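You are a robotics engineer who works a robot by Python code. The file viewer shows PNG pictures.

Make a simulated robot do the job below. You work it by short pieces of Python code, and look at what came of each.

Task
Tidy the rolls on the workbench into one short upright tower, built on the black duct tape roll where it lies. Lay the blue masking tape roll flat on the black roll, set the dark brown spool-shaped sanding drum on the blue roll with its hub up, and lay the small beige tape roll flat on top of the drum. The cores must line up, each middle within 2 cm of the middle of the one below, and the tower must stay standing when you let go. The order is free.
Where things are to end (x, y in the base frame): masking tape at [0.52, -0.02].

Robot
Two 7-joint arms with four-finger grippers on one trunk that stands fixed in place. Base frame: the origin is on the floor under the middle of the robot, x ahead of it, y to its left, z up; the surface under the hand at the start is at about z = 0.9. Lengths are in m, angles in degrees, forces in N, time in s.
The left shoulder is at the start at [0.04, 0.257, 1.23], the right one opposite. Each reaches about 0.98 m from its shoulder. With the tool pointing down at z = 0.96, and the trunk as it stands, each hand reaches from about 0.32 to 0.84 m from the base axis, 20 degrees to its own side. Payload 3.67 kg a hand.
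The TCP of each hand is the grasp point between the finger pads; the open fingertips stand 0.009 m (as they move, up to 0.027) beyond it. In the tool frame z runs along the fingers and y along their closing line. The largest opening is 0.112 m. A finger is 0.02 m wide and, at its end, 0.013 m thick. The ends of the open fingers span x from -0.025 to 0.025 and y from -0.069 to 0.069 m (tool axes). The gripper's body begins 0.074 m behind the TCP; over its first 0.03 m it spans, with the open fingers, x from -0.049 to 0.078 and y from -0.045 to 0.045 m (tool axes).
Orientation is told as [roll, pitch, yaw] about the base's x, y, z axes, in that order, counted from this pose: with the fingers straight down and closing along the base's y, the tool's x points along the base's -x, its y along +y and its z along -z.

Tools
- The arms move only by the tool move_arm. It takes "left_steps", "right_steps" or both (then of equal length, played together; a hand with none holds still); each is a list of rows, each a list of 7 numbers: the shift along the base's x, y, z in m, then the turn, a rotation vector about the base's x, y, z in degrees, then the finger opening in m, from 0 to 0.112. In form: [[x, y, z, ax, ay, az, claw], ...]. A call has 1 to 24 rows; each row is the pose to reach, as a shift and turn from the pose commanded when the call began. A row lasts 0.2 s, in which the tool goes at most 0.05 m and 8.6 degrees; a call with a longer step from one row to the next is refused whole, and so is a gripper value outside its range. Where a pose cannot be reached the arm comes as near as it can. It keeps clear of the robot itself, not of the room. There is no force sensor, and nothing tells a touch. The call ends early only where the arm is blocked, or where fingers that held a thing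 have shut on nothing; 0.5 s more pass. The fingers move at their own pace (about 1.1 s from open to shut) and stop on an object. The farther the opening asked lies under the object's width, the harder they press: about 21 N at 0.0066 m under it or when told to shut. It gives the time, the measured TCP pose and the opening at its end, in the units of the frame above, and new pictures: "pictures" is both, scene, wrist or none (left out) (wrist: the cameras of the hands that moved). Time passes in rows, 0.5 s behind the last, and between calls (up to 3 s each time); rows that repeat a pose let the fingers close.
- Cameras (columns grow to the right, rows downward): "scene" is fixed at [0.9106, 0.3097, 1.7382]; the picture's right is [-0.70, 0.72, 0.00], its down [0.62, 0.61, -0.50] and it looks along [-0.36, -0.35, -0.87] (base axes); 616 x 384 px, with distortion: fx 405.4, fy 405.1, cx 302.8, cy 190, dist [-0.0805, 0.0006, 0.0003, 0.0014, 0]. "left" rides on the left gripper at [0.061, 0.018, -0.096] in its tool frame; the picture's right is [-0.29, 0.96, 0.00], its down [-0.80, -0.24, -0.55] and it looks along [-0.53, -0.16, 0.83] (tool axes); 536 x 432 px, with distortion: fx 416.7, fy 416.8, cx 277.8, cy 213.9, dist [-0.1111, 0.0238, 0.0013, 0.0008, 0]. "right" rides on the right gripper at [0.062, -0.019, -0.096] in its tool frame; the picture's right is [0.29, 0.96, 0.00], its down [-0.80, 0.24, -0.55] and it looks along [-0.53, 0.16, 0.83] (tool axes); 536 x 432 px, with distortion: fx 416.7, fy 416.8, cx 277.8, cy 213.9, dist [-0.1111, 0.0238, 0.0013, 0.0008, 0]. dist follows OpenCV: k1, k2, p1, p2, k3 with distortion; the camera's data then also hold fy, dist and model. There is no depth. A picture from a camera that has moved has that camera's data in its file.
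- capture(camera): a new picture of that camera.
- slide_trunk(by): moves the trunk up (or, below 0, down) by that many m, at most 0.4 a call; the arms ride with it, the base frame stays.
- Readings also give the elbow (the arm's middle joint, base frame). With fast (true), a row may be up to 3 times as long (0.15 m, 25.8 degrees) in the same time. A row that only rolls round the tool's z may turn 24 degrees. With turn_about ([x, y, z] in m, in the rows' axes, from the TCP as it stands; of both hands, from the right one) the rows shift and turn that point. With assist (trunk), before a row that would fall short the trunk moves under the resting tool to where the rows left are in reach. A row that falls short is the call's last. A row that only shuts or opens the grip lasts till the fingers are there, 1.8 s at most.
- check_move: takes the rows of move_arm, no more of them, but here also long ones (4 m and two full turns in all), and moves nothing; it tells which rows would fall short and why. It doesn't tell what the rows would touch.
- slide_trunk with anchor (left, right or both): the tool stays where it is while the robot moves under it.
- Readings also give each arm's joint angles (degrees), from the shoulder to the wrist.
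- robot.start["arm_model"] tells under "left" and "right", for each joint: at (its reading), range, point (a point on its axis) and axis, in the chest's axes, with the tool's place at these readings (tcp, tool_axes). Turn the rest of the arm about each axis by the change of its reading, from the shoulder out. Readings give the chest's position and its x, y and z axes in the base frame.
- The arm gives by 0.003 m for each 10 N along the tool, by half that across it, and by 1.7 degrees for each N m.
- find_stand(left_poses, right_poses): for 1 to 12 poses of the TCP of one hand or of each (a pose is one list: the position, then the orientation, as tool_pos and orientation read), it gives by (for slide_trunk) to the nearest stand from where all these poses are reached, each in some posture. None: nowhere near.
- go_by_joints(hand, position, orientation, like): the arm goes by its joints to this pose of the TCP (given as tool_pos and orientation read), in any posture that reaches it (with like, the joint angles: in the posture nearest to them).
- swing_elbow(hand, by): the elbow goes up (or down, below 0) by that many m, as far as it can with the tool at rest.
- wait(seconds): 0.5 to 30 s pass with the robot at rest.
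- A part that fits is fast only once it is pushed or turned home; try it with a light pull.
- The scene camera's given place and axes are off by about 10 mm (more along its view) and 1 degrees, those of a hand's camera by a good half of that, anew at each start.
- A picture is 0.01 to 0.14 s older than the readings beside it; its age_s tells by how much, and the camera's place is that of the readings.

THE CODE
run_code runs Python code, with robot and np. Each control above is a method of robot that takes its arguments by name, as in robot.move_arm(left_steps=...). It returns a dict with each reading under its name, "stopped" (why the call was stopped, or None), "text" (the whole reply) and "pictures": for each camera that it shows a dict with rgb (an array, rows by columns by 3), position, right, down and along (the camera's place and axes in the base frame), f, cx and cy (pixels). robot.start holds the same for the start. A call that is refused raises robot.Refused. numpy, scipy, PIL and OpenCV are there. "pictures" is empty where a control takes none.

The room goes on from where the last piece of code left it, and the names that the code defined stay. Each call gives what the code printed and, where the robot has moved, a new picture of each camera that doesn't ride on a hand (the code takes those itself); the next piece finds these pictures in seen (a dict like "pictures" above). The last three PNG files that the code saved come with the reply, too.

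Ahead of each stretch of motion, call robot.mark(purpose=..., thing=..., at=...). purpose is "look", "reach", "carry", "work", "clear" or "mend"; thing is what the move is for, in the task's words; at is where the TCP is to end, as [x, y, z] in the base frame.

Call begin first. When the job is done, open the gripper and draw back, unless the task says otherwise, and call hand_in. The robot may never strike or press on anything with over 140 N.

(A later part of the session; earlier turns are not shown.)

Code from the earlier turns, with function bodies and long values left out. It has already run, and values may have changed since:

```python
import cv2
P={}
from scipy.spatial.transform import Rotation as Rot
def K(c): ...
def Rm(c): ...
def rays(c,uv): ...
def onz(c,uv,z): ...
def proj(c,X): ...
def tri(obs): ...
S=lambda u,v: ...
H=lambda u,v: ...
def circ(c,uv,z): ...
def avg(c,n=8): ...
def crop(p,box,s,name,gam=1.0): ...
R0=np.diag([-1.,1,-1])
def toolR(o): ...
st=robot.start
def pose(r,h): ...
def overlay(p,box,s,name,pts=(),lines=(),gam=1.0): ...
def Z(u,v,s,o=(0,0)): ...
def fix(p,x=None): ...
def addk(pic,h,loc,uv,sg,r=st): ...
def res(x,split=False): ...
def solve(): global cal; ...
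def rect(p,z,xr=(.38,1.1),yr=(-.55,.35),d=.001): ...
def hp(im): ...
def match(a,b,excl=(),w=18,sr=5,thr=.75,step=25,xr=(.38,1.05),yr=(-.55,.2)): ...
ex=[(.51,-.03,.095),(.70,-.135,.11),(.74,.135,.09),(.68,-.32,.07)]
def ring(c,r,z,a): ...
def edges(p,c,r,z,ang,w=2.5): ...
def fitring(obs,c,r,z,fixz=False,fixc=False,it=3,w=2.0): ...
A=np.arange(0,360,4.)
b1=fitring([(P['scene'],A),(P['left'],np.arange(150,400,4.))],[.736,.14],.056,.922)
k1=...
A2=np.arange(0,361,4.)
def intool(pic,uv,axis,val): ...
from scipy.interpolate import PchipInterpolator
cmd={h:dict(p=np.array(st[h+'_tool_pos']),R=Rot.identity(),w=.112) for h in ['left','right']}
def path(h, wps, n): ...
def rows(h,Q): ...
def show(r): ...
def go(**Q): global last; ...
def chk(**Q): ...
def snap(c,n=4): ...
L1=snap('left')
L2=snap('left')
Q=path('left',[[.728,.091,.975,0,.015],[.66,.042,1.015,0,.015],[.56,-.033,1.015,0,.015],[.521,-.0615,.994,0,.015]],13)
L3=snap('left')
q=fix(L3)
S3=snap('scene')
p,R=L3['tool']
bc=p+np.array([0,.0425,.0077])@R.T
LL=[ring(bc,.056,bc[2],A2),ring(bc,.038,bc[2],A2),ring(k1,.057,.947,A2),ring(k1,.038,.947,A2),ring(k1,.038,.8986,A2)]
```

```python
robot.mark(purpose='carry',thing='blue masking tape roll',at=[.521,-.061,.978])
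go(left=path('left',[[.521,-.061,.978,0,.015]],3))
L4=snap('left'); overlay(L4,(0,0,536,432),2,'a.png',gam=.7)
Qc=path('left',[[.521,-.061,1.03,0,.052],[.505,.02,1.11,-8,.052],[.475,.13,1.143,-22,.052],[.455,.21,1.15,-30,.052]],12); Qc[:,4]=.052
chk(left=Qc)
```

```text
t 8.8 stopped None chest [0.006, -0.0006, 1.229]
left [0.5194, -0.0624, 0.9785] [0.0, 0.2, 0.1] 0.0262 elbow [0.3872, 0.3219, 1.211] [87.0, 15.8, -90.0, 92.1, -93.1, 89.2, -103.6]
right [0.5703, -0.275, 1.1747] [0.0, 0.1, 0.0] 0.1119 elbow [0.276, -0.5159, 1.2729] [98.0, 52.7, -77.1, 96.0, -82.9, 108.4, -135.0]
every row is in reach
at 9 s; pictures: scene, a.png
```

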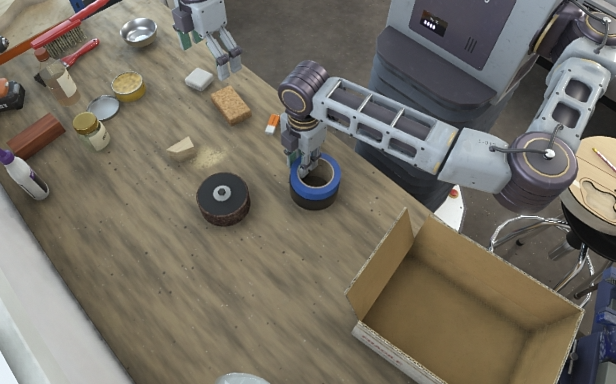

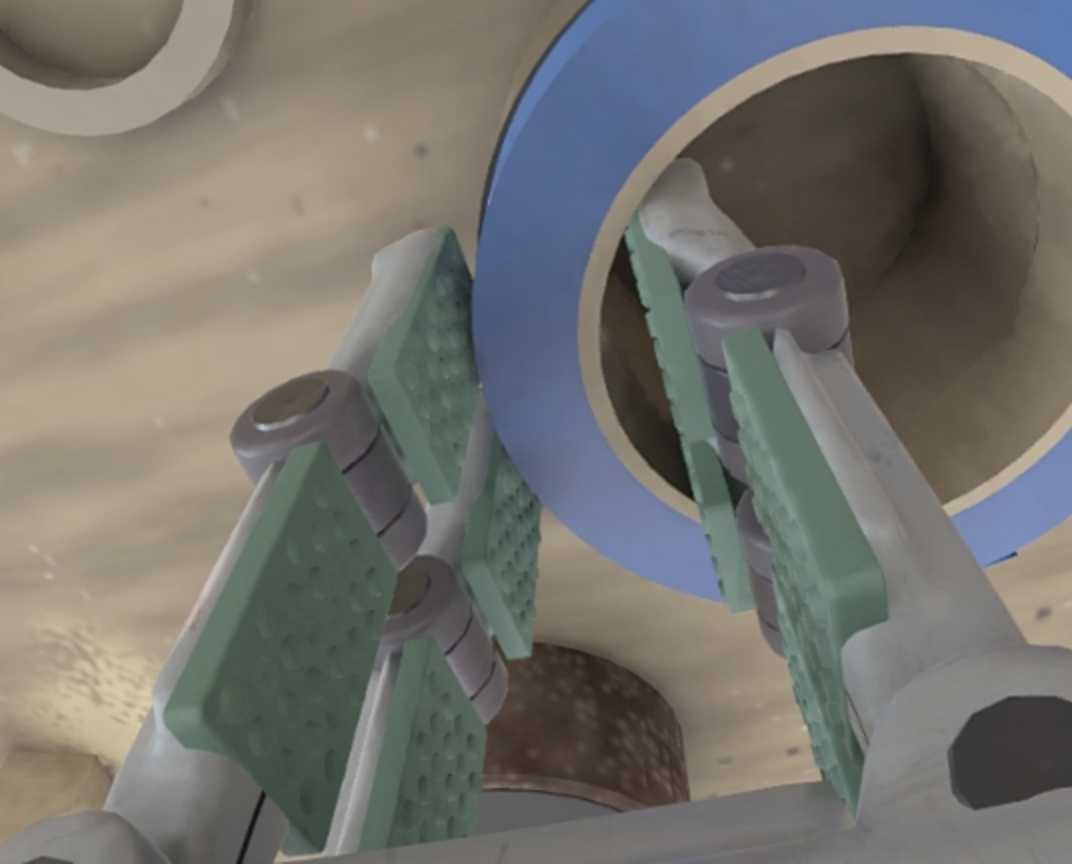

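```python
robot.mark(purpose='clear',thing='blue masking tape roll',at=[.455,.21,1.15])
go(left=np.r_[[[.521,-.061,.978,0,.052]],Qc])
Q=path('right',[[.615,-.185,1.10,0,.112],[.642,-.139,1.02,0,.112],[.647,-.1334,.975,0,.112]],10)
robot.mark(purpose='reach',thing='dark brown sanding drum',at=[.658,-.1334,.921])
go(right=Q)
R1=snap('right'); L5=snap('left'); S5=snap('scene')
dc=np.array([.6957,-.1334])
LL=[ring(dc,.054,.9495,A2),ring(dc,.0575,.947,A2),ring(dc,.0575,.8986,A2),ring(dc,.02,.951,A2),ring(k1,.056,.9715,A2),ring(k1,.057,.8986,A2)]
overlay(R1,(0,0,536,432),3,'a.png',lines=[proj(fix(R1),l) for l in LL[:4]],gam=.7)
overlay(L5,(0,0,536,432),2,'b.png',lines=[proj(fix(L5),l) for l in LL],gam=.7)
```

```text
t 12.8 stopped None chest [0.0052, -0.0001, 1.2286]
left [0.4541, 0.2107, 1.1523] [0.0, -0.1, -30.0] 0.0517 elbow [0.2493, 0.5381, 1.2584] [94.8, 58.1, -73.6, 119.8, -77.6, 106.1, -146.2]
right [0.5705, -0.2731, 1.1752] [-0.1, 0.1, 0.0] 0.1119 elbow [0.276, -0.5159, 1.2729] [98.0, 52.7, -77.2, 95.9, -83.0, 108.4, -135.1]
t 15.8 stopped None chest [0.0068, 0.0011, 1.2301]
left [0.4528, 0.2116, 1.151] [-0.1, -0.1, -30.0] 0.0517 elbow [0.2493, 0.5381, 1.2584] [94.7, 58.2, -73.6, 119.9, -77.6, 106.1, -146.1]
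right [0.6477, -0.136, 0.9764] [-0.1, 0.1, -0.1] 0.1119 elbow [0.3546, -0.4123, 1.1992] [84.1, 31.9, -85.4, 80.9, -95.3, 90.5, -131.1]
at 16 s; pictures: scene, a.png, b.png
```

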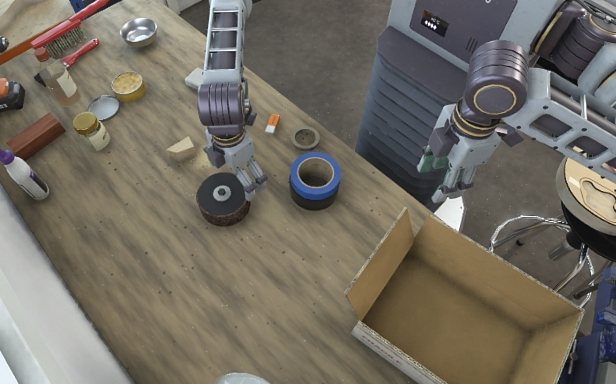

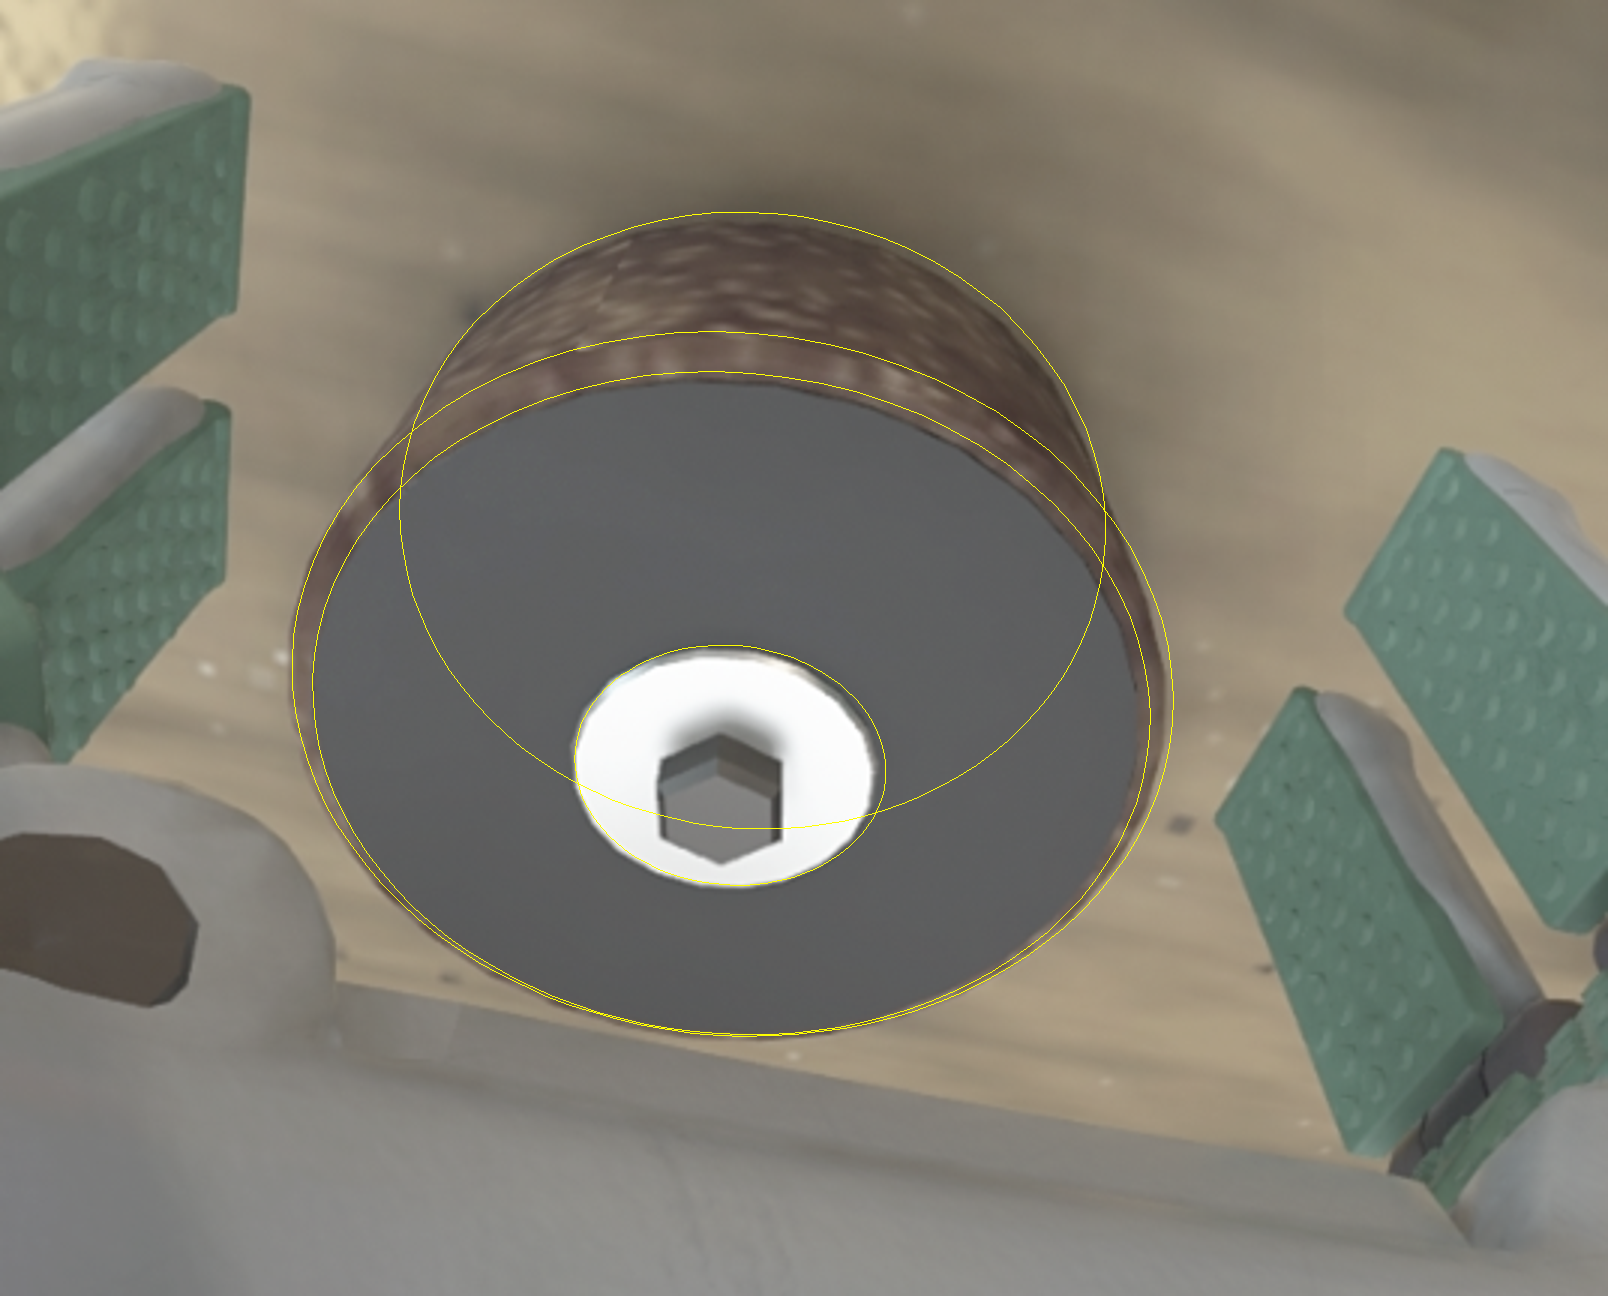

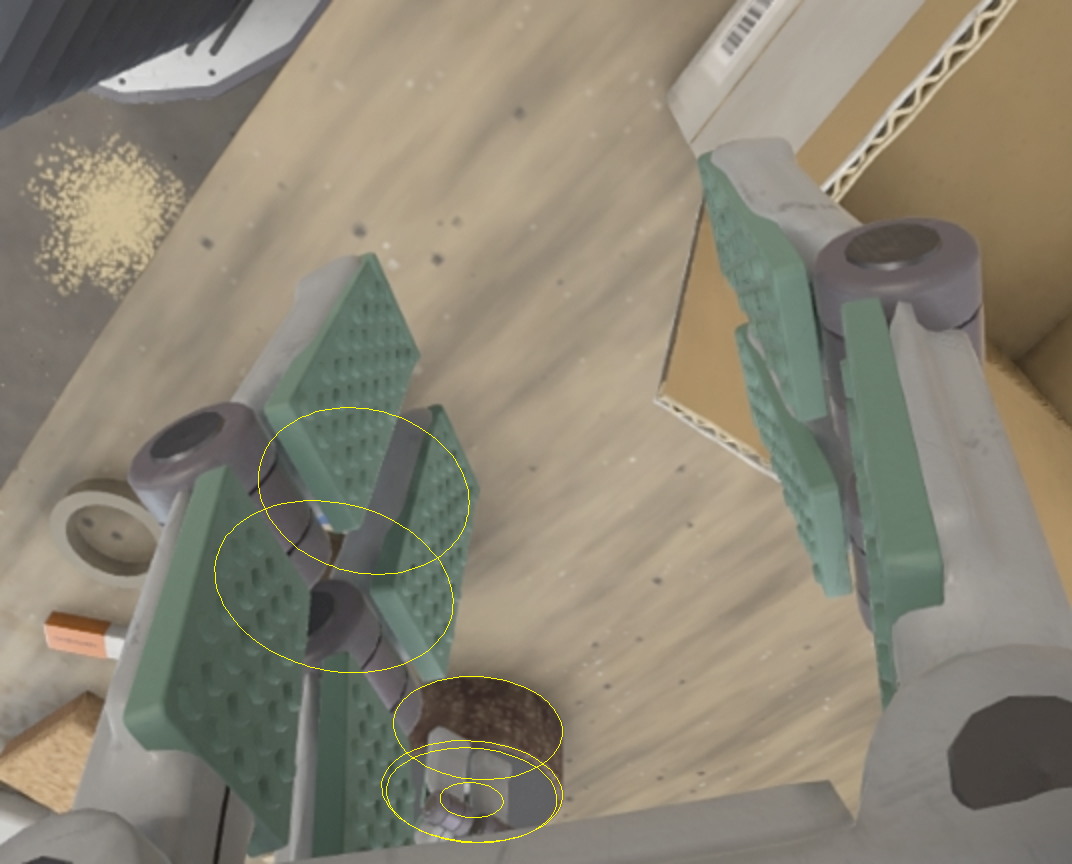

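```python
a=fitring([(R1,np.arange(70,290,3.)),(P['right'],np.arange(120,320,4.)),(P['scene'],np.arange(-30,150,4.))],dc,.054,.9495,w=4)
b=fitring([(R1,A),(P['right'],A),(P['scene'],A)],dc,.02,.951,w=3)
c=fitring([(R1,np.arange(-95,100,3.))],dc,.0575,.947,fixz=True,w=2.5)
d=fitring([(R1,np.arange(130,250,3.)),(P['scene'],np.arange(0,130,4.))],dc,.0575,.901,fixz=True,w=3)
# side silhouettes give the radius independent of height
q=fix(R1); print(q['position'])
crop(R1,(90,60,400,360),5,'a.png',.7)
print('blue on tower'); fitring([(S5,A)],k1[:2],.056,.9715,fixz=True)
print('beige'); g=fitring([(L3,np.arange(-50,60,4.)),(L4,np.arange(-50,50,4.)),(L5,np.arange(-150,-20,4.)),(P['scene'],A)],[.4306,-.137],.0366,.91)
```

```text
[ 0.6978 -0.1319  0.0559  0.9478] mad 0.00072 158
[ 0.696  -0.1335  0.0197  0.9509] mad 0.00025 253
[ 0.6969 -0.134   0.0573  0.947 ] mad 0.00017 63
[ 0.6964 -0.1332  0.0576  0.901 ] mad 0.00046 72
[ 0.5926 -0.1507  1.0747]
blue on tower
[ 0.519  -0.0189  0.0561  0.9715] mad 0.00024 90
beige
[ 0.4309 -0.1373  0.036   0.9097] mad 0.00044 137
at 16 s; pictures: a.png
```

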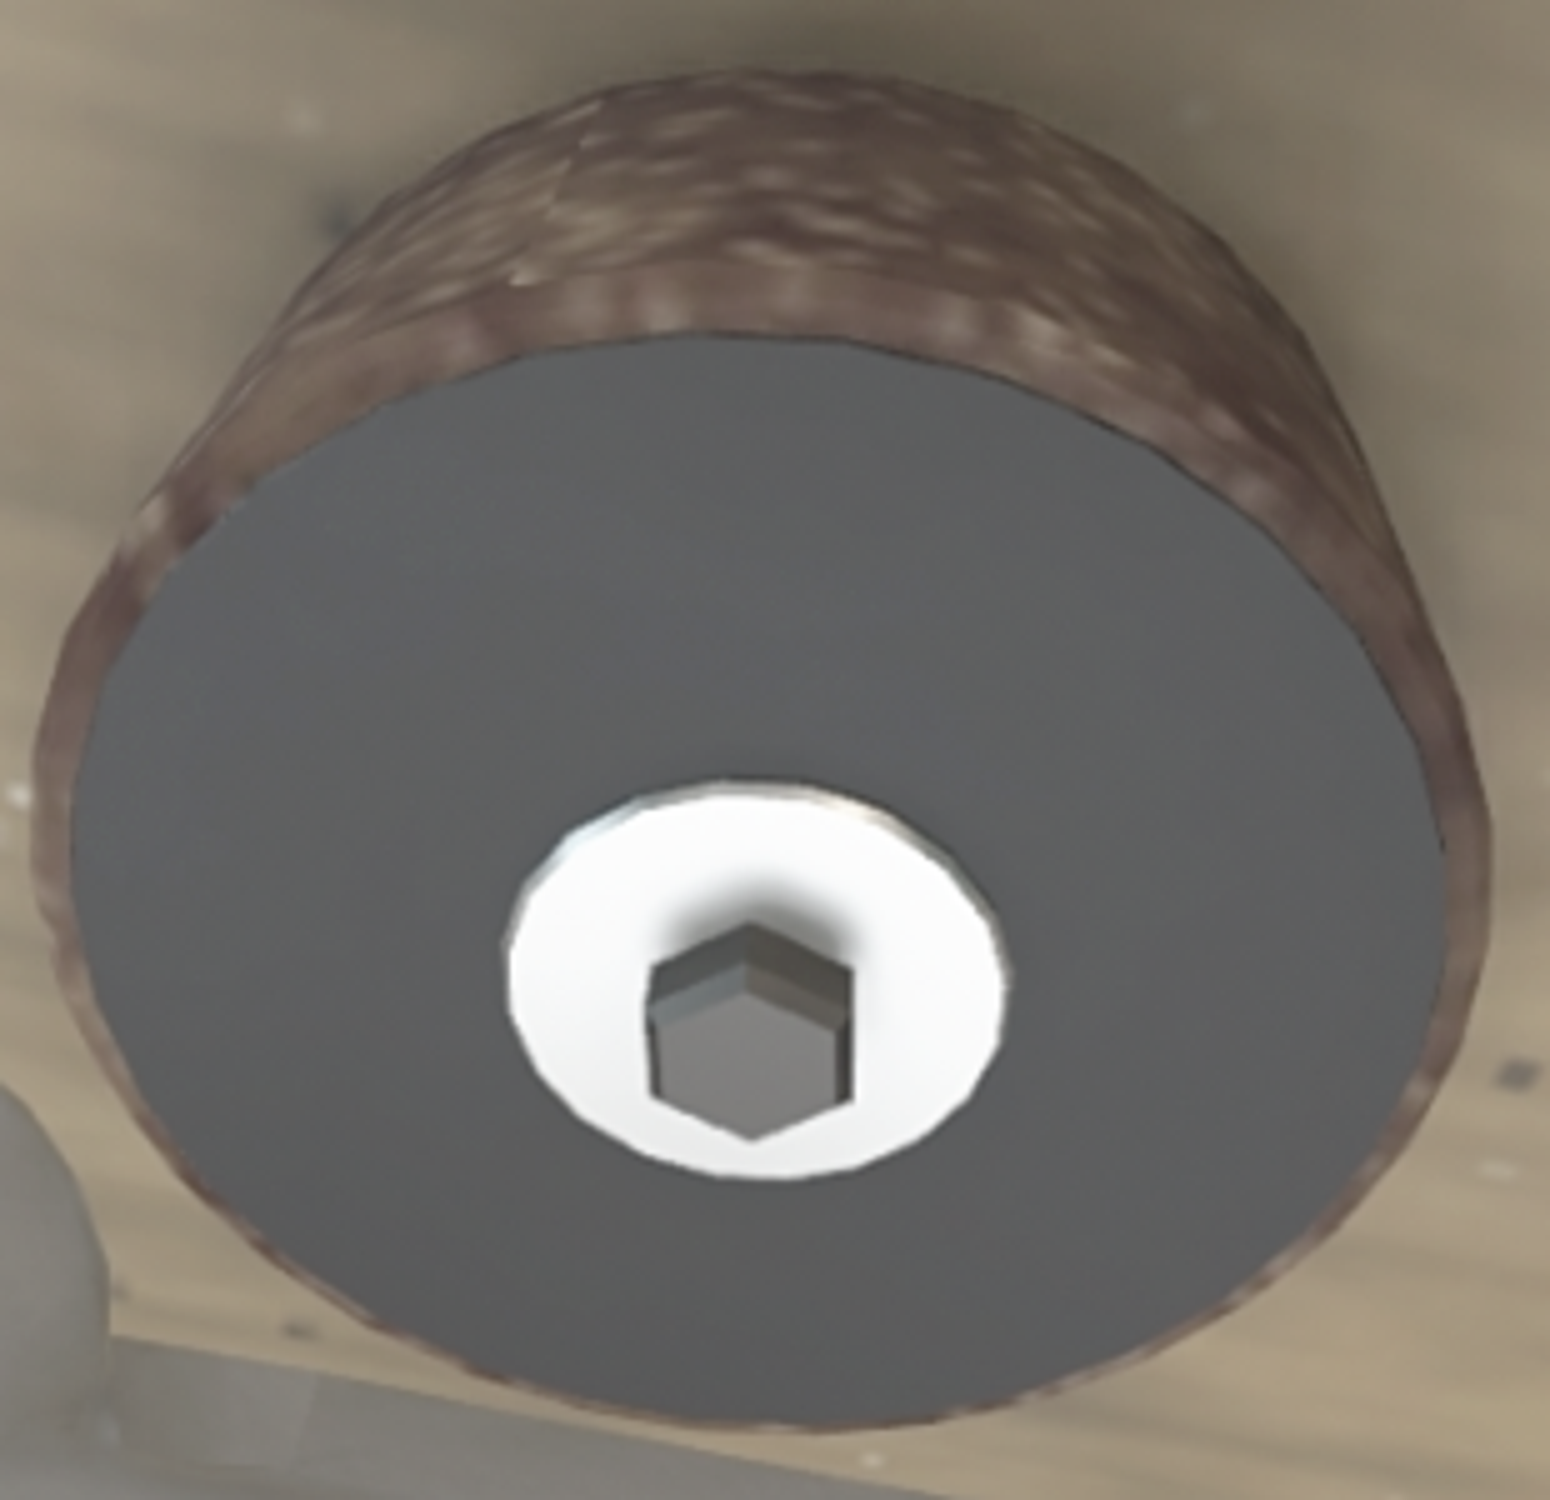

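```python
robot.mark(purpose='reach',thing='dark brown sanding drum',at=[.658,-.1322,.920])
Q=path('right',[[.649,-.1322,.942,0,.112],[.6525,-.1322,.925,0,.112],[.658,-.1322,.920,0,.112]],6)
go(right=np.r_[Q,[[.658,-.1322,.920,0,.100]]])
R2=snap('right')
def drum_in_hand(pic,guess):
    p,R=pic['tool']; c=p+np.array(guess)@R.T
    b=fitring([(pic,A)],c[:2],.0197,c[2],fixz=True,w=8,it=4); b=fitring([(pic,A)],b[:2],b[2],c[2],fixz=True,w=2)
    return (np.array([b[0],b[1],b[3]])-p)@R
p,R=R2['tool']
overlay(R2,(0,0,536,432),3,'a.png',lines=[proj(fix(R2),l) for l in LL[:4]],gam=.7)
```

```text
t 17.9 stopped None chest [0.0067, 0.001, 1.2301]
left [0.4527, 0.2115, 1.151] [-0.1, -0.1, -30.0] 0.0517 elbow [0.2493, 0.5381, 1.2584] [94.7, 58.2, -73.6, 119.9, -77.6, 106.1, -146.1]
right [0.656, -0.1319, 0.9219] [-0.2, 0.2, -0.1] 0.1094 elbow [0.3572, -0.4025, 1.1816] [80.5, 29.6, -87.3, 76.7, -97.7, 86.2, -132.8]
at 18 s; pictures: scene, a.png
```

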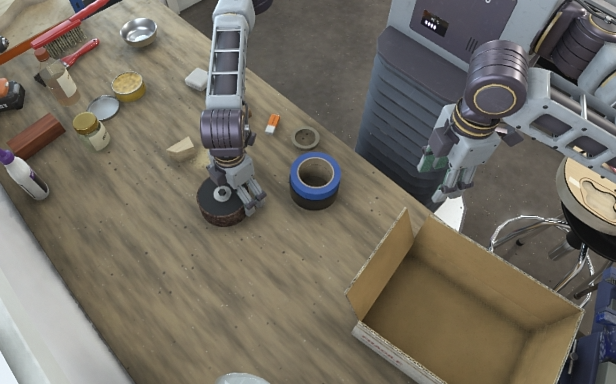

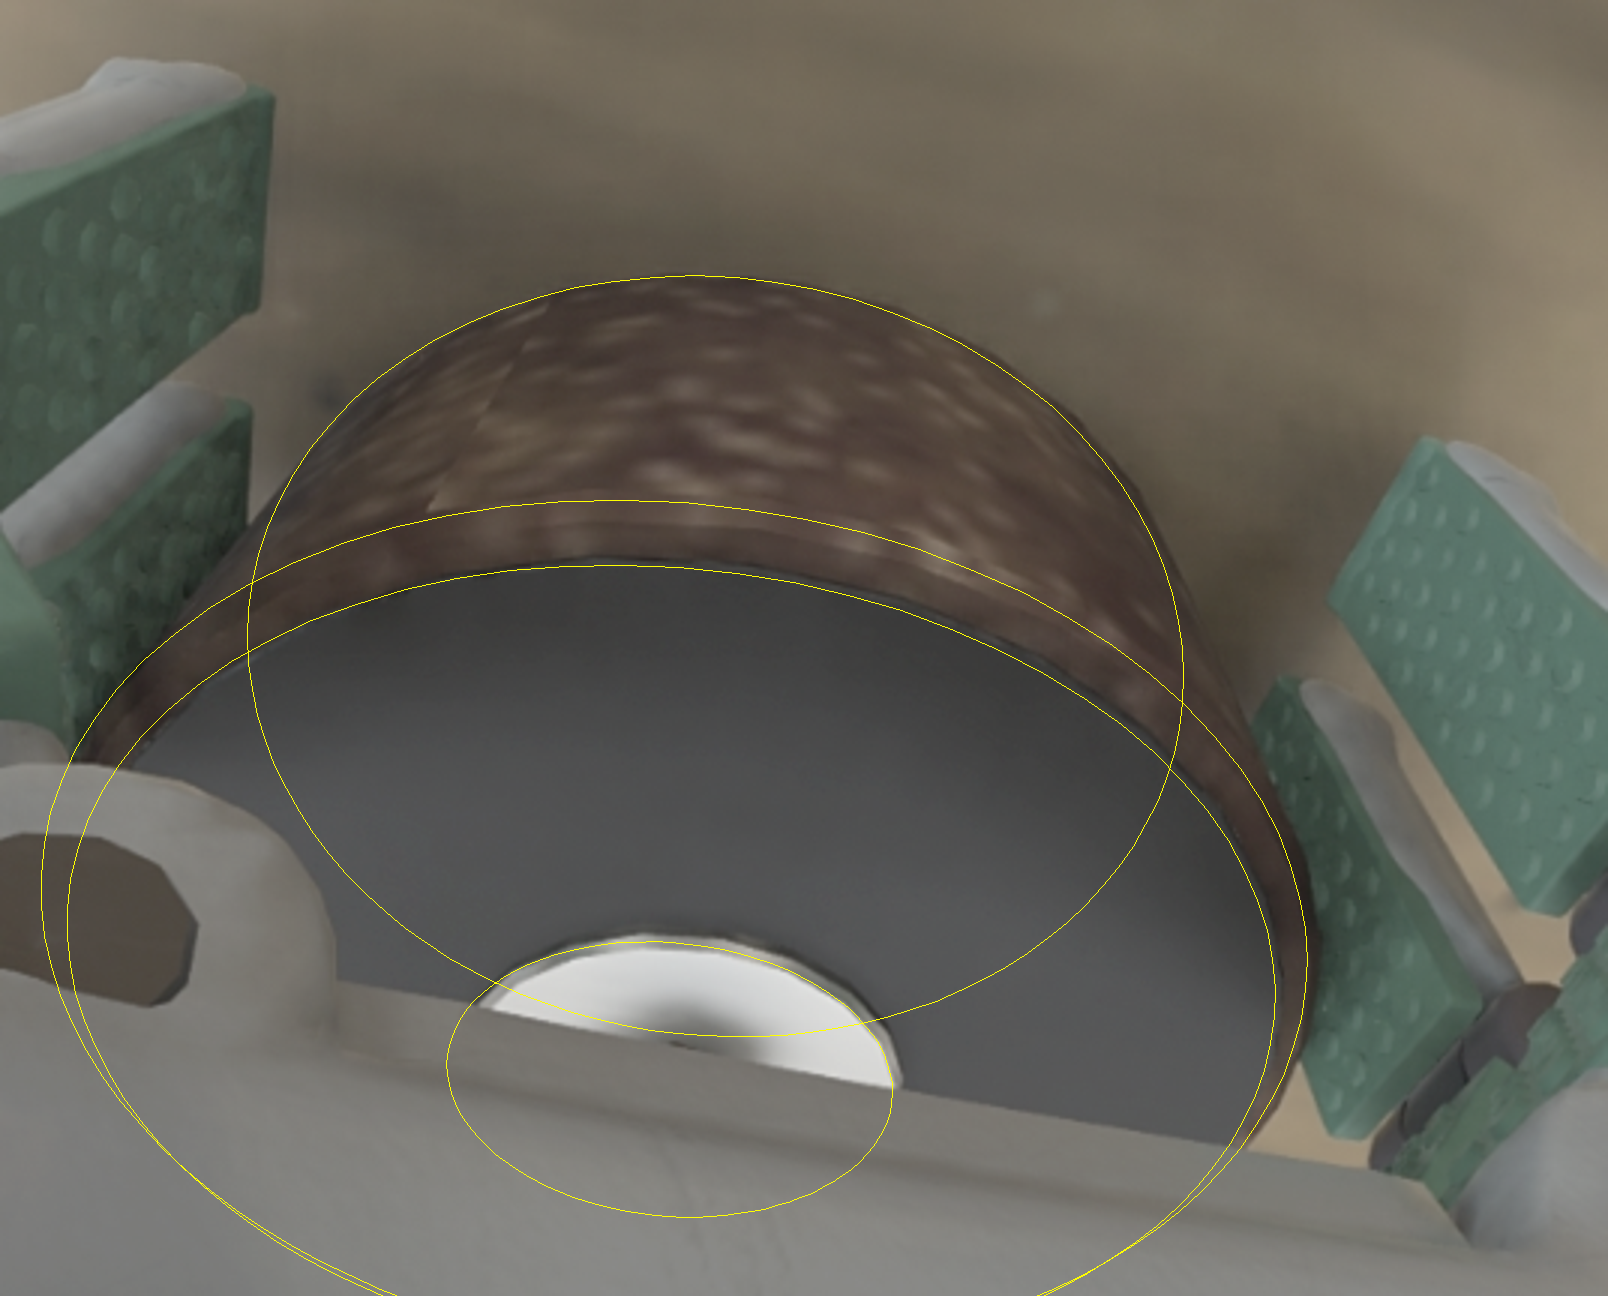

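```python
robot.mark(purpose='carry',thing='dark brown sanding drum',at=[.481,-.019,.993])
go(right=path('right',[[.658,-.1322,.938,0,.1]],3))
R3=snap('right')
def flow(a,b,pts,w=20):
    ga,gb=[cv2.cvtColor(x['rgb'],cv2.COLOR_RGB2GRAY).astype(np.float32) for x in (a,b)]
    for u,v in pts:
        m=cv2.matchTemplate(gb[v-w-12:v+w+13,u-w-12:u+w+13],ga[v-w:v+w+1,u-w:u+w+1],cv2.TM_CCOEFF_NORMED)
        m2=cv2.resize(m,None,fx=10,fy=10,interpolation=cv2.INTER_CUBIC); k,l=np.unravel_index(m2.argmax(),m2.shape)
        print((u,v),round((l+.5)/10-12.5,1),round((k+.5)/10-12.5,1),round(float(m.max()),2))
fp=[(235,145),(320,185),(160,160),(250,305)]
flow(R2,R3,fp)
overlay(R3,(0,0,536,432),2,'a.png',gam=.7)
```

```text
t 19.0 stopped None chest [0.007, 0.0011, 1.2301]
left [0.4528, 0.2116, 1.151] [-0.1, -0.1, -30.0] 0.0517 elbow [0.2493, 0.5381, 1.2584] [94.7, 58.2, -73.6, 119.9, -77.5, 106.1, -146.1]
right [0.6567, -0.1325, 0.9403] [-0.1, 0.4, -0.1] 0.1094 elbow [0.357, -0.4036, 1.1867] [81.7, 30.0, -86.5, 77.3, -96.8, 87.8, -132.7]
(235, 145) -9.4 7.4 0.43
(320, 185) -6.4 -9.8 0.38
(160, 160) -6.6 12.4 0.01
(250, 305) -12.4 -7.8 0.64
at 19 s; pictures: scene, a.png
```

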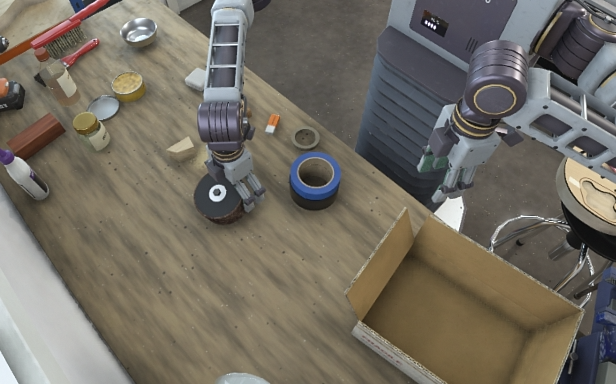

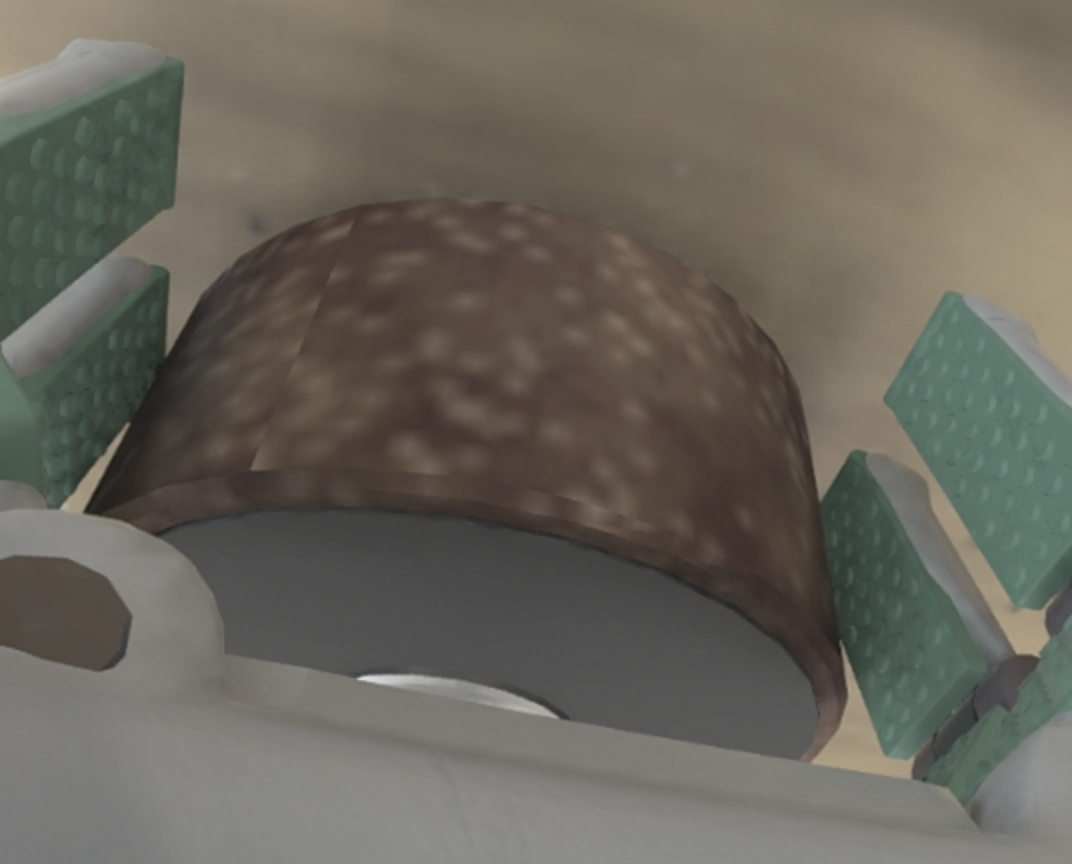

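```python
def tri_tool(obs):
    A_=np.zeros((3,3));b=np.zeros(3)
    for pic,(p,R),uv in obs:
        q=fix(pic); o=(q['position']-p)@R; d=rays(q,uv)[0]@R; M=np.eye(3)-np.outer(d,d);A_+=M;b+=M@o
    return np.linalg.solve(A_,b)
ZL=lambda u,v:Z(u-900,v,8,(355,170)); ZR=lambda u,v:Z(u,v,10,(165,10))
print('box top +y',tri_tool([(P['scene'],pose(st,'left'),ZL(1420,410)),(P['scene'],pose(st,'right'),ZR(165,80))]))
print('box bot +y',tri_tool([(P['scene'],pose(st,'left'),ZL(1368,525)),(P['scene'],pose(st,'right'),ZR(208,238))]))
print('box top -y',tri_tool([(P['scene'],pose(st,'left'),ZL(1290,308)),(P['scene'],pose(st,'right'),ZR(75,12))]))
print('flap near corner',tri([(fix(S3),np.array([405.5,208.])),(fix(L5),H(658,401))]))
print('other flap',tri([(fix(S3),np.array([428,216.])),(fix(L5),H(826,195))]))
def oriq(h,tau):
    s=1 if h=='left' else -1
    return Rot.from_euler('x',-s*tau,degrees=True)*Rot.from_euler('z',s*90,degrees=True)
def vpose(h,c,zc,tau,d=.0354,ext=.017):
    s=1 if h=='left' else -1; Rr=oriq(h,tau); M=Rr.as_matrix()@R0
    return np.array([c[0],c[1]+s*d,zc])-M@np.array([.025,0,ext]),Rr
def rows2(h,Q):
    c=cmd[h]; return [[*map(float,p-c['p']),*map(float,(Rr*c['R'].inv()).as_rotvec(degrees=True)),float(np.clip(w,0,.112))] for p,Rr,w in Q]
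for tl,tr in [(28,28),(22,28),(20,22)]:
    QQ={}
    for h,t in [('left',tl),('right',tr)]:
        QQ[h]=[(*vpose(h,c,z,t,d),w) for c,z,d,w in [([.692,-.133],.99,.07,.112),([.692,-.133],.935,.0354,.112),([.692,-.133],.935,.0354,.09),([.692,-.133],1.03,.0354,.09),([.52,-.019],1.03,.0354,.09),([.52,-.019],1.007,.0354,.09)]]
    print(tl,tr,robot.check_move(left_steps=rows2('left',QQ['left']),right_steps=rows2('right',QQ['right']))['text'])
    p,Rr,_=QQ['left'][-1]; print(p,(Rr.as_matrix()@R0).T)
```

```text
box top +y [-0.0454  0.0121 -0.116 ]
box bot +y [-0.048   0.0152 -0.0849]
box top -y [-0.0465 -0.0128 -0.1174]
flap near corner (array([0.5021, 0.1923, 1.0659]), [array([-0.4, -0.6]), array([ 2. , -1.6])])
other flap (array([0.4884, 0.2443, 1.0711]), [array([4.8, 3.5]), array([-16.8,  17.8])])
28 28 every row is in reach
[0.52   0.0465 1.0103] [[-0.     -0.8829  0.4695]
 [-1.      0.     -0.    ]
 [ 0.     -0.4695 -0.8829]]
22 28 every row is in reach
[0.52   0.0459 1.0134] [[-0.     -0.9272  0.3746]
 [-1.      0.     -0.    ]
 [ 0.     -0.3746 -0.9272]]
20 22 every row is in reach
[0.52   0.0457 1.0144] [[-0.     -0.9397  0.342 ]
 [-1.      0.     -0.    ]
 [ 0.     -0.342  -0.9397]]
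at 19 s; pictures: scene
```

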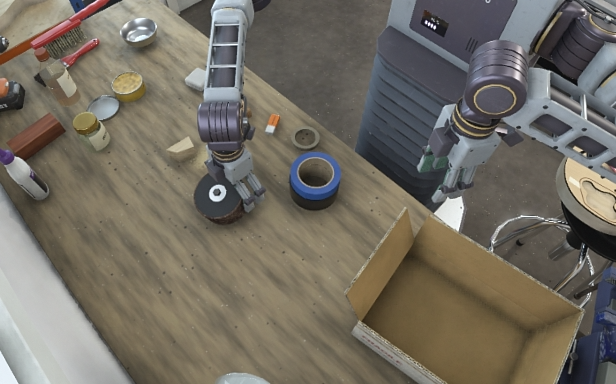

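```python
robot.mark(purpose='mend',thing='dark brown sanding drum',at=[.653,-.1322,.920])
go(right=np.r_[path('right',[[.653,-.1322,.920,0,.1]],3),[[.653,-.1322,.920,0,.112]]])
R4=snap('right'); S6=snap('scene')
flow(R2,R4,fp)
d=fitring([(R4,np.arange(125,255,3.)),(S6,np.arange(0,100,4.))],[.692,-.133],.0575,.901,fixz=True,w=5,it=5)
LL=[ring(d,.054,.9495,A2),ring(d,.0575,.947,A2),ring(d,.0575,.901,A2),ring(d,.02,.951,A2)]
overlay(R4,(0,0,536,432),2,'a.png',lines=[proj(fix(R4),l) for l in LL[:4]],gam=.7)
overlay(S6,(180,150,280,240),8,'b.png',lines=[proj(fix(S6),l) for l in LL[:4]],gam=.7)
```

```text
t 19.9 stopped None chest [0.0068, 0.001, 1.2301]
left [0.4528, 0.2115, 1.151] [-0.1, -0.1, -30.0] 0.0517 elbow [0.2493, 0.5381, 1.2584] [94.7, 58.2, -73.6, 119.9, -77.5, 106.1, -146.1]
right [0.6523, -0.133, 0.9222] [0.0, 0.3, 0.0] 0.112 elbow [0.3542, -0.4055, 1.1801] [80.3, 30.2, -87.2, 77.8, -97.7, 86.2, -132.3]
(235, 145) -5.2 4.1 0.99
(320, 185) -5.6 3.9 0.98
(160, 160) -4.6 4.4 0.94
(250, 305) -3.6 3.4 1.0
[ 0.6929 -0.134   0.0582  0.901 ] mad 0.00024 70
at 20 s; pictures: scene, a.png, b.png
```

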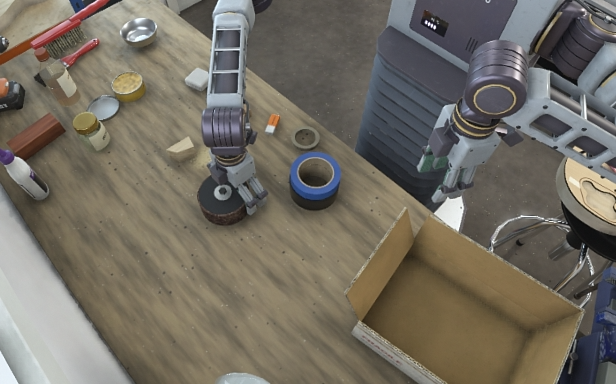

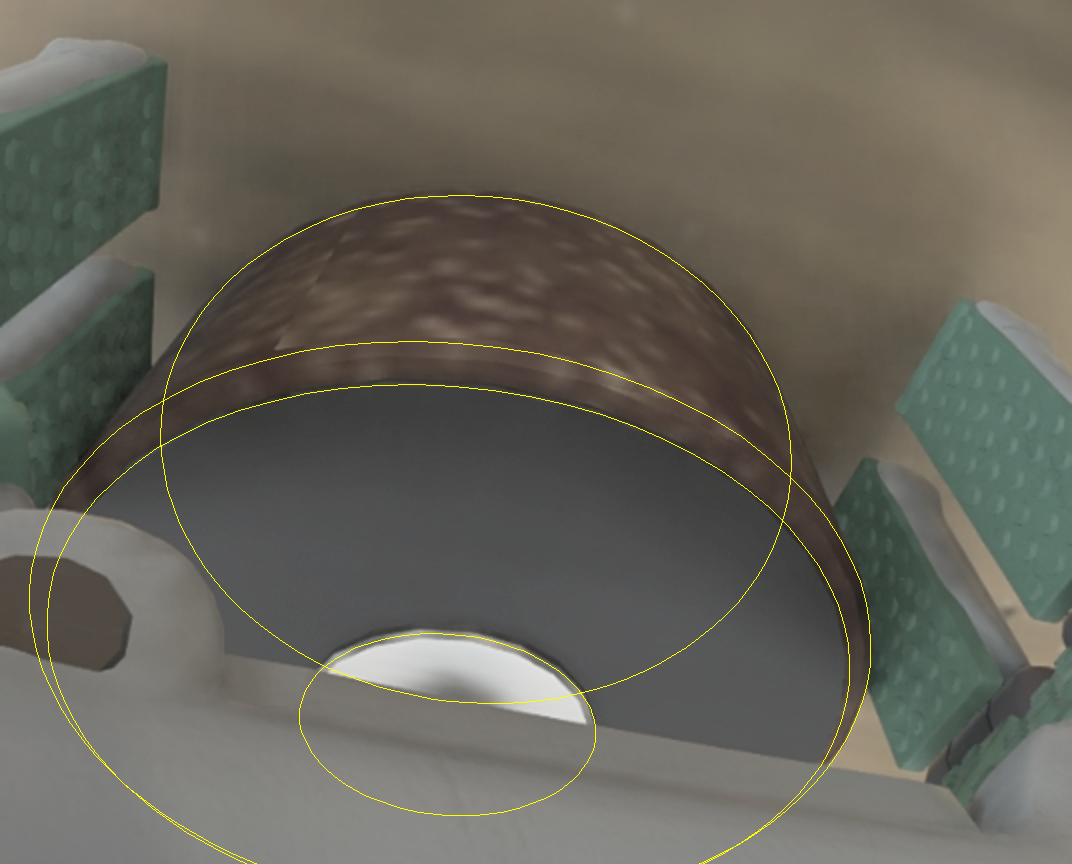

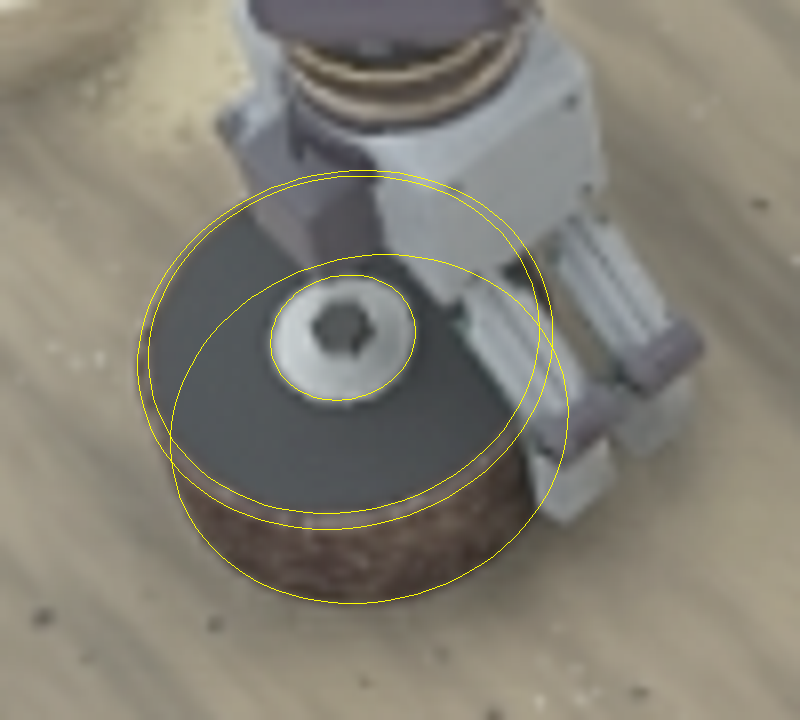

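```python
from scipy.spatial import cKDTree
def ori(yaw,roll): return Rot.from_euler('x',roll,degrees=True)*Rot.from_euler('z',yaw,degrees=True)
def keyed(keys):
    # keys: [row, x,y,z, yaw, roll about base x, opening]
    Kk=np.array(keys,float); n=int(Kk[-1,0])
    t=np.r_[-1,Kk[:,0],n+1]; V=np.r_[Kk[:1,1:],Kk[:,1:],Kk[-1:,1:]]
    return [(v[:3],ori(v[3],v[4]),v[5]) for v in PchipInterpolator(t,V)(np.arange(1,n+1))]
def ext(w): return np.interp(w,[0,.03,.055,.073,.094,.104,.112],[.027,.027,.025,.022,.0163,.0125,.009])
def boxp(x,y,z,d=.006):
    g=[np.linspace(a,b,max(2,int(abs(b-a)/d)+1)) for a,b in (x,y,z)]; return np.stack(np.meshgrid(*g),-1).reshape(-1,3)
def cloud(p,Rr,w):
    e=ext(w); L=[boxp((-.049,.03),(-.045,.045),(-.074,-.14),.012),boxp((.03,.085),(-.04,.04),(-.078,-.125),.012),boxp((-.055,.055),(-.055,.055),(-.15,-.27),.02)]
    for s in(-1,1): L+=[boxp((-.025,.025),(s*w/2,s*(w/2+.013)),(e,e-.045)),boxp((-.027,.027),(s*w/2,s*(w/2+.022)),(e-.04,e-.06))]
    return p+np.concatenate(L)@(Rr.as_matrix()@R0).T
def dcyl(X,c,r,top):
    a=np.linalg.norm(X[:,:2]-c,axis=1)-r; b=X[:,2]-top
    return (np.hypot(np.maximum(a,0),np.maximum(b,0))+np.minimum(np.maximum(a,b),0)).min()
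flap=np.concatenate([np.linspace([.502,.192,1.068],[.702,.222,1.068],40),np.linspace([.485,.244,1.07],[.438,.53,1.068],40)])
def steps(h,Q):
    Q=[(cmd[h]['p'],cmd[h]['R'],0)]+list(Q)
    return np.array([[np.linalg.norm(b[0]-a[0]),np.degrees((b[1]*a[1].inv()).magnitude())] for a,b in zip(Q,Q[1:])])
dc=np.array([.6926,-.134]); tc=np.array([.5195,-.019])
gl,_=vpose('left',dc,.932,25,.033,.0163); gr,_=vpose('right',dc,.932,25,.033,.0163); print(gl,gr)
QL=keyed([[0,*cmd['left']['p'],-30,0,.052],[2,.468,.196,1.15,-20,-2,.058],[8,.585,.075,1.125,26,-11,.085],[14,.68,-.03,1.04,72,-21,.11],[17,.6926,-.052,.985,88,-24.5,.112],[21,*gl,90,-25,.112]])
QR=keyed([[0,*cmd['right']['p'],0,0,.112],[1,.648,-.1322,.924,0,0,.112],[3,.644,-.134,.962,-1,0,.112],[5,.646,-.146,.982,-11,3,.112],[10,.672,-.195,.992,-50,14,.112],[14,.689,-.213,.982,-80,22,.112],[16,.6926,-.21,.965,-89,24.7,.112],[19,*gr,-90,25,.112],[21,*gr,-90,25,.112]])
sl,sr=steps('left',QL),steps('right',QR)
for i,(a,b) in enumerate(zip(QL,QR)):
    X,Y=cloud(*a),cloud(*b); T=cKDTree(X)
    print(i+1,sl[i],sr[i],'hands %.3f flap %.3f drum %.3f %.3f tower %.3f %.3f z %.3f'%(T.query(Y)[0].min(),T.query(flap)[0].min(),dcyl(X,dc,.0575,.951),min(dcyl(Y,dc,.0575,.951),dcyl(Y,dc,.01,.958)),dcyl(X,tc,.0575,.972),dcyl(Y,tc,.0575,.972),min(X[:,2].min(),Y[:,2].min())))
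print(robot.check_move(left_steps=rows2('left',QL),right_steps=rows2('right',QR))['text'])
```

```text
[ 0.6926 -0.0715  0.9362] [ 0.6926 -0.1965  0.9362]
1 [0.0063 3.6086] [0.0064 0.    ] hands 0.249 flap 0.055 drum 0.359 0.000 tower 0.200 0.041 z 0.915
2 [0.0128 6.5893] [0.0175 0.2727] hands 0.236 flap 0.055 drum 0.345 0.002 tower 0.193 0.048 z 0.932
3 [0.0181 6.5248] [0.0208 0.7273] hands 0.222 flap 0.056 drum 0.327 0.003 tower 0.184 0.052 z 0.953
4 [0.026  7.4474] [0.0132 3.8985] hands 0.205 flap 0.052 drum 0.302 0.015 tower 0.173 0.059 z 0.964
5 [0.0311 8.0642] [0.0107 6.5422] hands 0.187 flap 0.047 drum 0.274 0.025 tower 0.162 0.070 z 0.969
6 [0.0333 8.3751] [0.0098 6.8881] hands 0.171 flap 0.051 drum 0.247 0.027 tower 0.153 0.084 z 0.970
7 [0.0327 8.3801] [0.0122 8.0065] hands 0.147 flap 0.062 drum 0.222 0.026 tower 0.148 0.103 z 0.970
8 [0.0291 8.0795] [0.0131 8.6144] hands 0.129 flap 0.077 drum 0.203 0.030 tower 0.144 0.123 z 0.970
9 [0.028  8.0457] [0.0122 8.7118] hands 0.114 flap 0.093 drum 0.184 0.034 tower 0.130 0.143 z 0.969
10 [0.0302 8.3102] [0.0096 8.2988] hands 0.099 flap 0.105 drum 0.164 0.036 tower 0.114 0.153 z 0.968
11 [0.0307 8.3164] [0.0079 8.2395] hands 0.088 flap 0.122 drum 0.145 0.036 tower 0.100 0.154 z 0.967
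12 [0.0295 8.0641] [0.0078 8.3977] hands 0.086 flap 0.139 drum 0.127 0.037 tower 0.087 0.153 z 0.965
13 [0.0267 7.5532] [0.0068 7.8409] hands 0.089 flap 0.150 drum 0.110 0.036 tower 0.075 0.150 z 0.962
14 [0.0224 6.7836] [0.0053 6.5691] hands 0.089 flap 0.151 drum 0.093 0.035 tower 0.064 0.146 z 0.960
15 [0.0211 6.834 ] [0.0077 5.95  ] hands 0.084 flap 0.150 drum 0.076 0.030 tower 0.054 0.142 z 0.954
16 [0.0214 6.2651] [0.01   3.4461] hands 0.079 flap 0.149 drum 0.058 0.023 tower 0.048 0.138 z 0.946
17 [0.0184 3.279 ] [0.0123 0.5762] hands 0.070 flap 0.148 drum 0.042 0.015 tower 0.048 0.134 z 0.935
18 [0.0172 0.8736] [0.0133 0.3499] hands 0.059 flap 0.147 drum 0.026 0.011 tower 0.040 0.129 z 0.923
19 [0.0171 0.6474] [0.0062 0.1179] hands 0.046 flap 0.147 drum 0.013 0.009 tower 0.038 0.126 z 0.917
20 [0.0131 0.4023] [0. 0.] hands 0.039 flap 0.146 drum 0.010 0.009 tower 0.038 0.126 z 0.917
21 [0.0052 0.1383] [0. 0.] hands 0.037 flap 0.145 drum 0.009 0.009 tower 0.038 0.126 z 0.917
every row is in reach
at 20 s; pictures: scene
```

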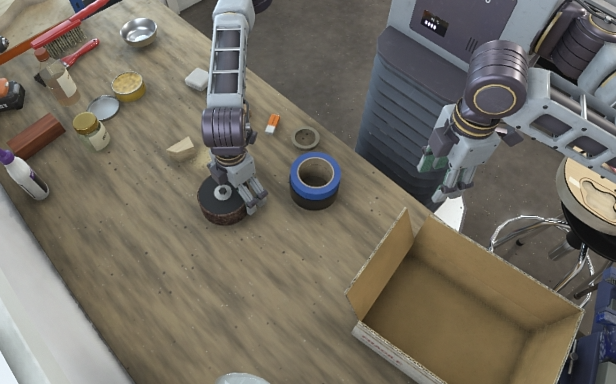

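```python
TAU=26
gl,_=vpose('left',dc,.932,TAU,.033,.0163); gr,_=vpose('right',dc,.932,TAU,.033,.0163)
QL=keyed([[0,*cmd['left']['p'],-30,0,.052],[2,.468,.196,1.15,-20,-2,.058],[8,.585,.075,1.125,26,-11.5,.085],[14,.68,-.03,1.04,72,-22,.11],[17,.6926,-.052,.985,88,-25.5,.112],[21,*gl,90,-TAU,.112]])
QR=keyed([[0,*cmd['right']['p'],0,0,.112],[1,.647,-.1322,.923,0,0,.112],[3,.643,-.133,.962,-1,0,.112],[5,.646,-.146,.982,-11,3,.112],[10,.672,-.193,.99,-47,13.5,.112],[14,.687,-.21,.982,-75,21.5,.112],[17,.6926,-.208,.963,-88.5,25.5,.112],[21,*gr,-90,TAU,.112]])
print(steps('left',QL).max(0),steps('right',QR).max(0))
def go2(**Q):
    global last
    last=robot.move_arm(**{h+'_steps':rows2(h,q) for h,q in Q.items()})
    for h,q in Q.items(): cmd[h]=dict(p=np.array(q[-1][0]),R=q[-1][1],w=q[-1][2])
    show(last)
    if last['stopped']: print(last['text'])
    return last
robot.mark(purpose='reach',thing='dark brown sanding drum',at=[float(v) for v in gr])
go2(left=QL,right=QR)
R5=snap('right'); L6=snap('left'); S7=snap('scene')
overlay(R5,(0,0,536,432),2,'a.png',lines=[proj(fix(R5),l[40:95]) for l in LL[:3]],gam=.7)
overlay(L6,(0,0,536,432),2,'b.png',lines=[proj(fix(L6),l[0:48]) for l in LL[:3]],gam=.7)
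overlay(S7,(130,70,350,290),5,'c.png',gam=.8)
```

```text
[0.0333 8.4005] [0.0216 7.9697]
t 25.2 stopped None chest [0.0068, -0.0014, 1.2305]
left [0.6909, -0.0742, 0.9364] [0.1, 26.0, 90.2] 0.1113 elbow [0.3843, 0.2929, 1.1635] [78.1, 10.8, -83.0, 57.3, -83.5, 69.1, -47.8]
right [0.6932, -0.196, 0.936] [0.1, 26.0, -89.8] 0.112 elbow [0.3202, -0.4565, 1.1558] [73.5, 39.9, -76.0, 70.1, -79.9, 76.4, -64.5]
at 25 s; pictures: scene, a.png, b.png, c.png
```

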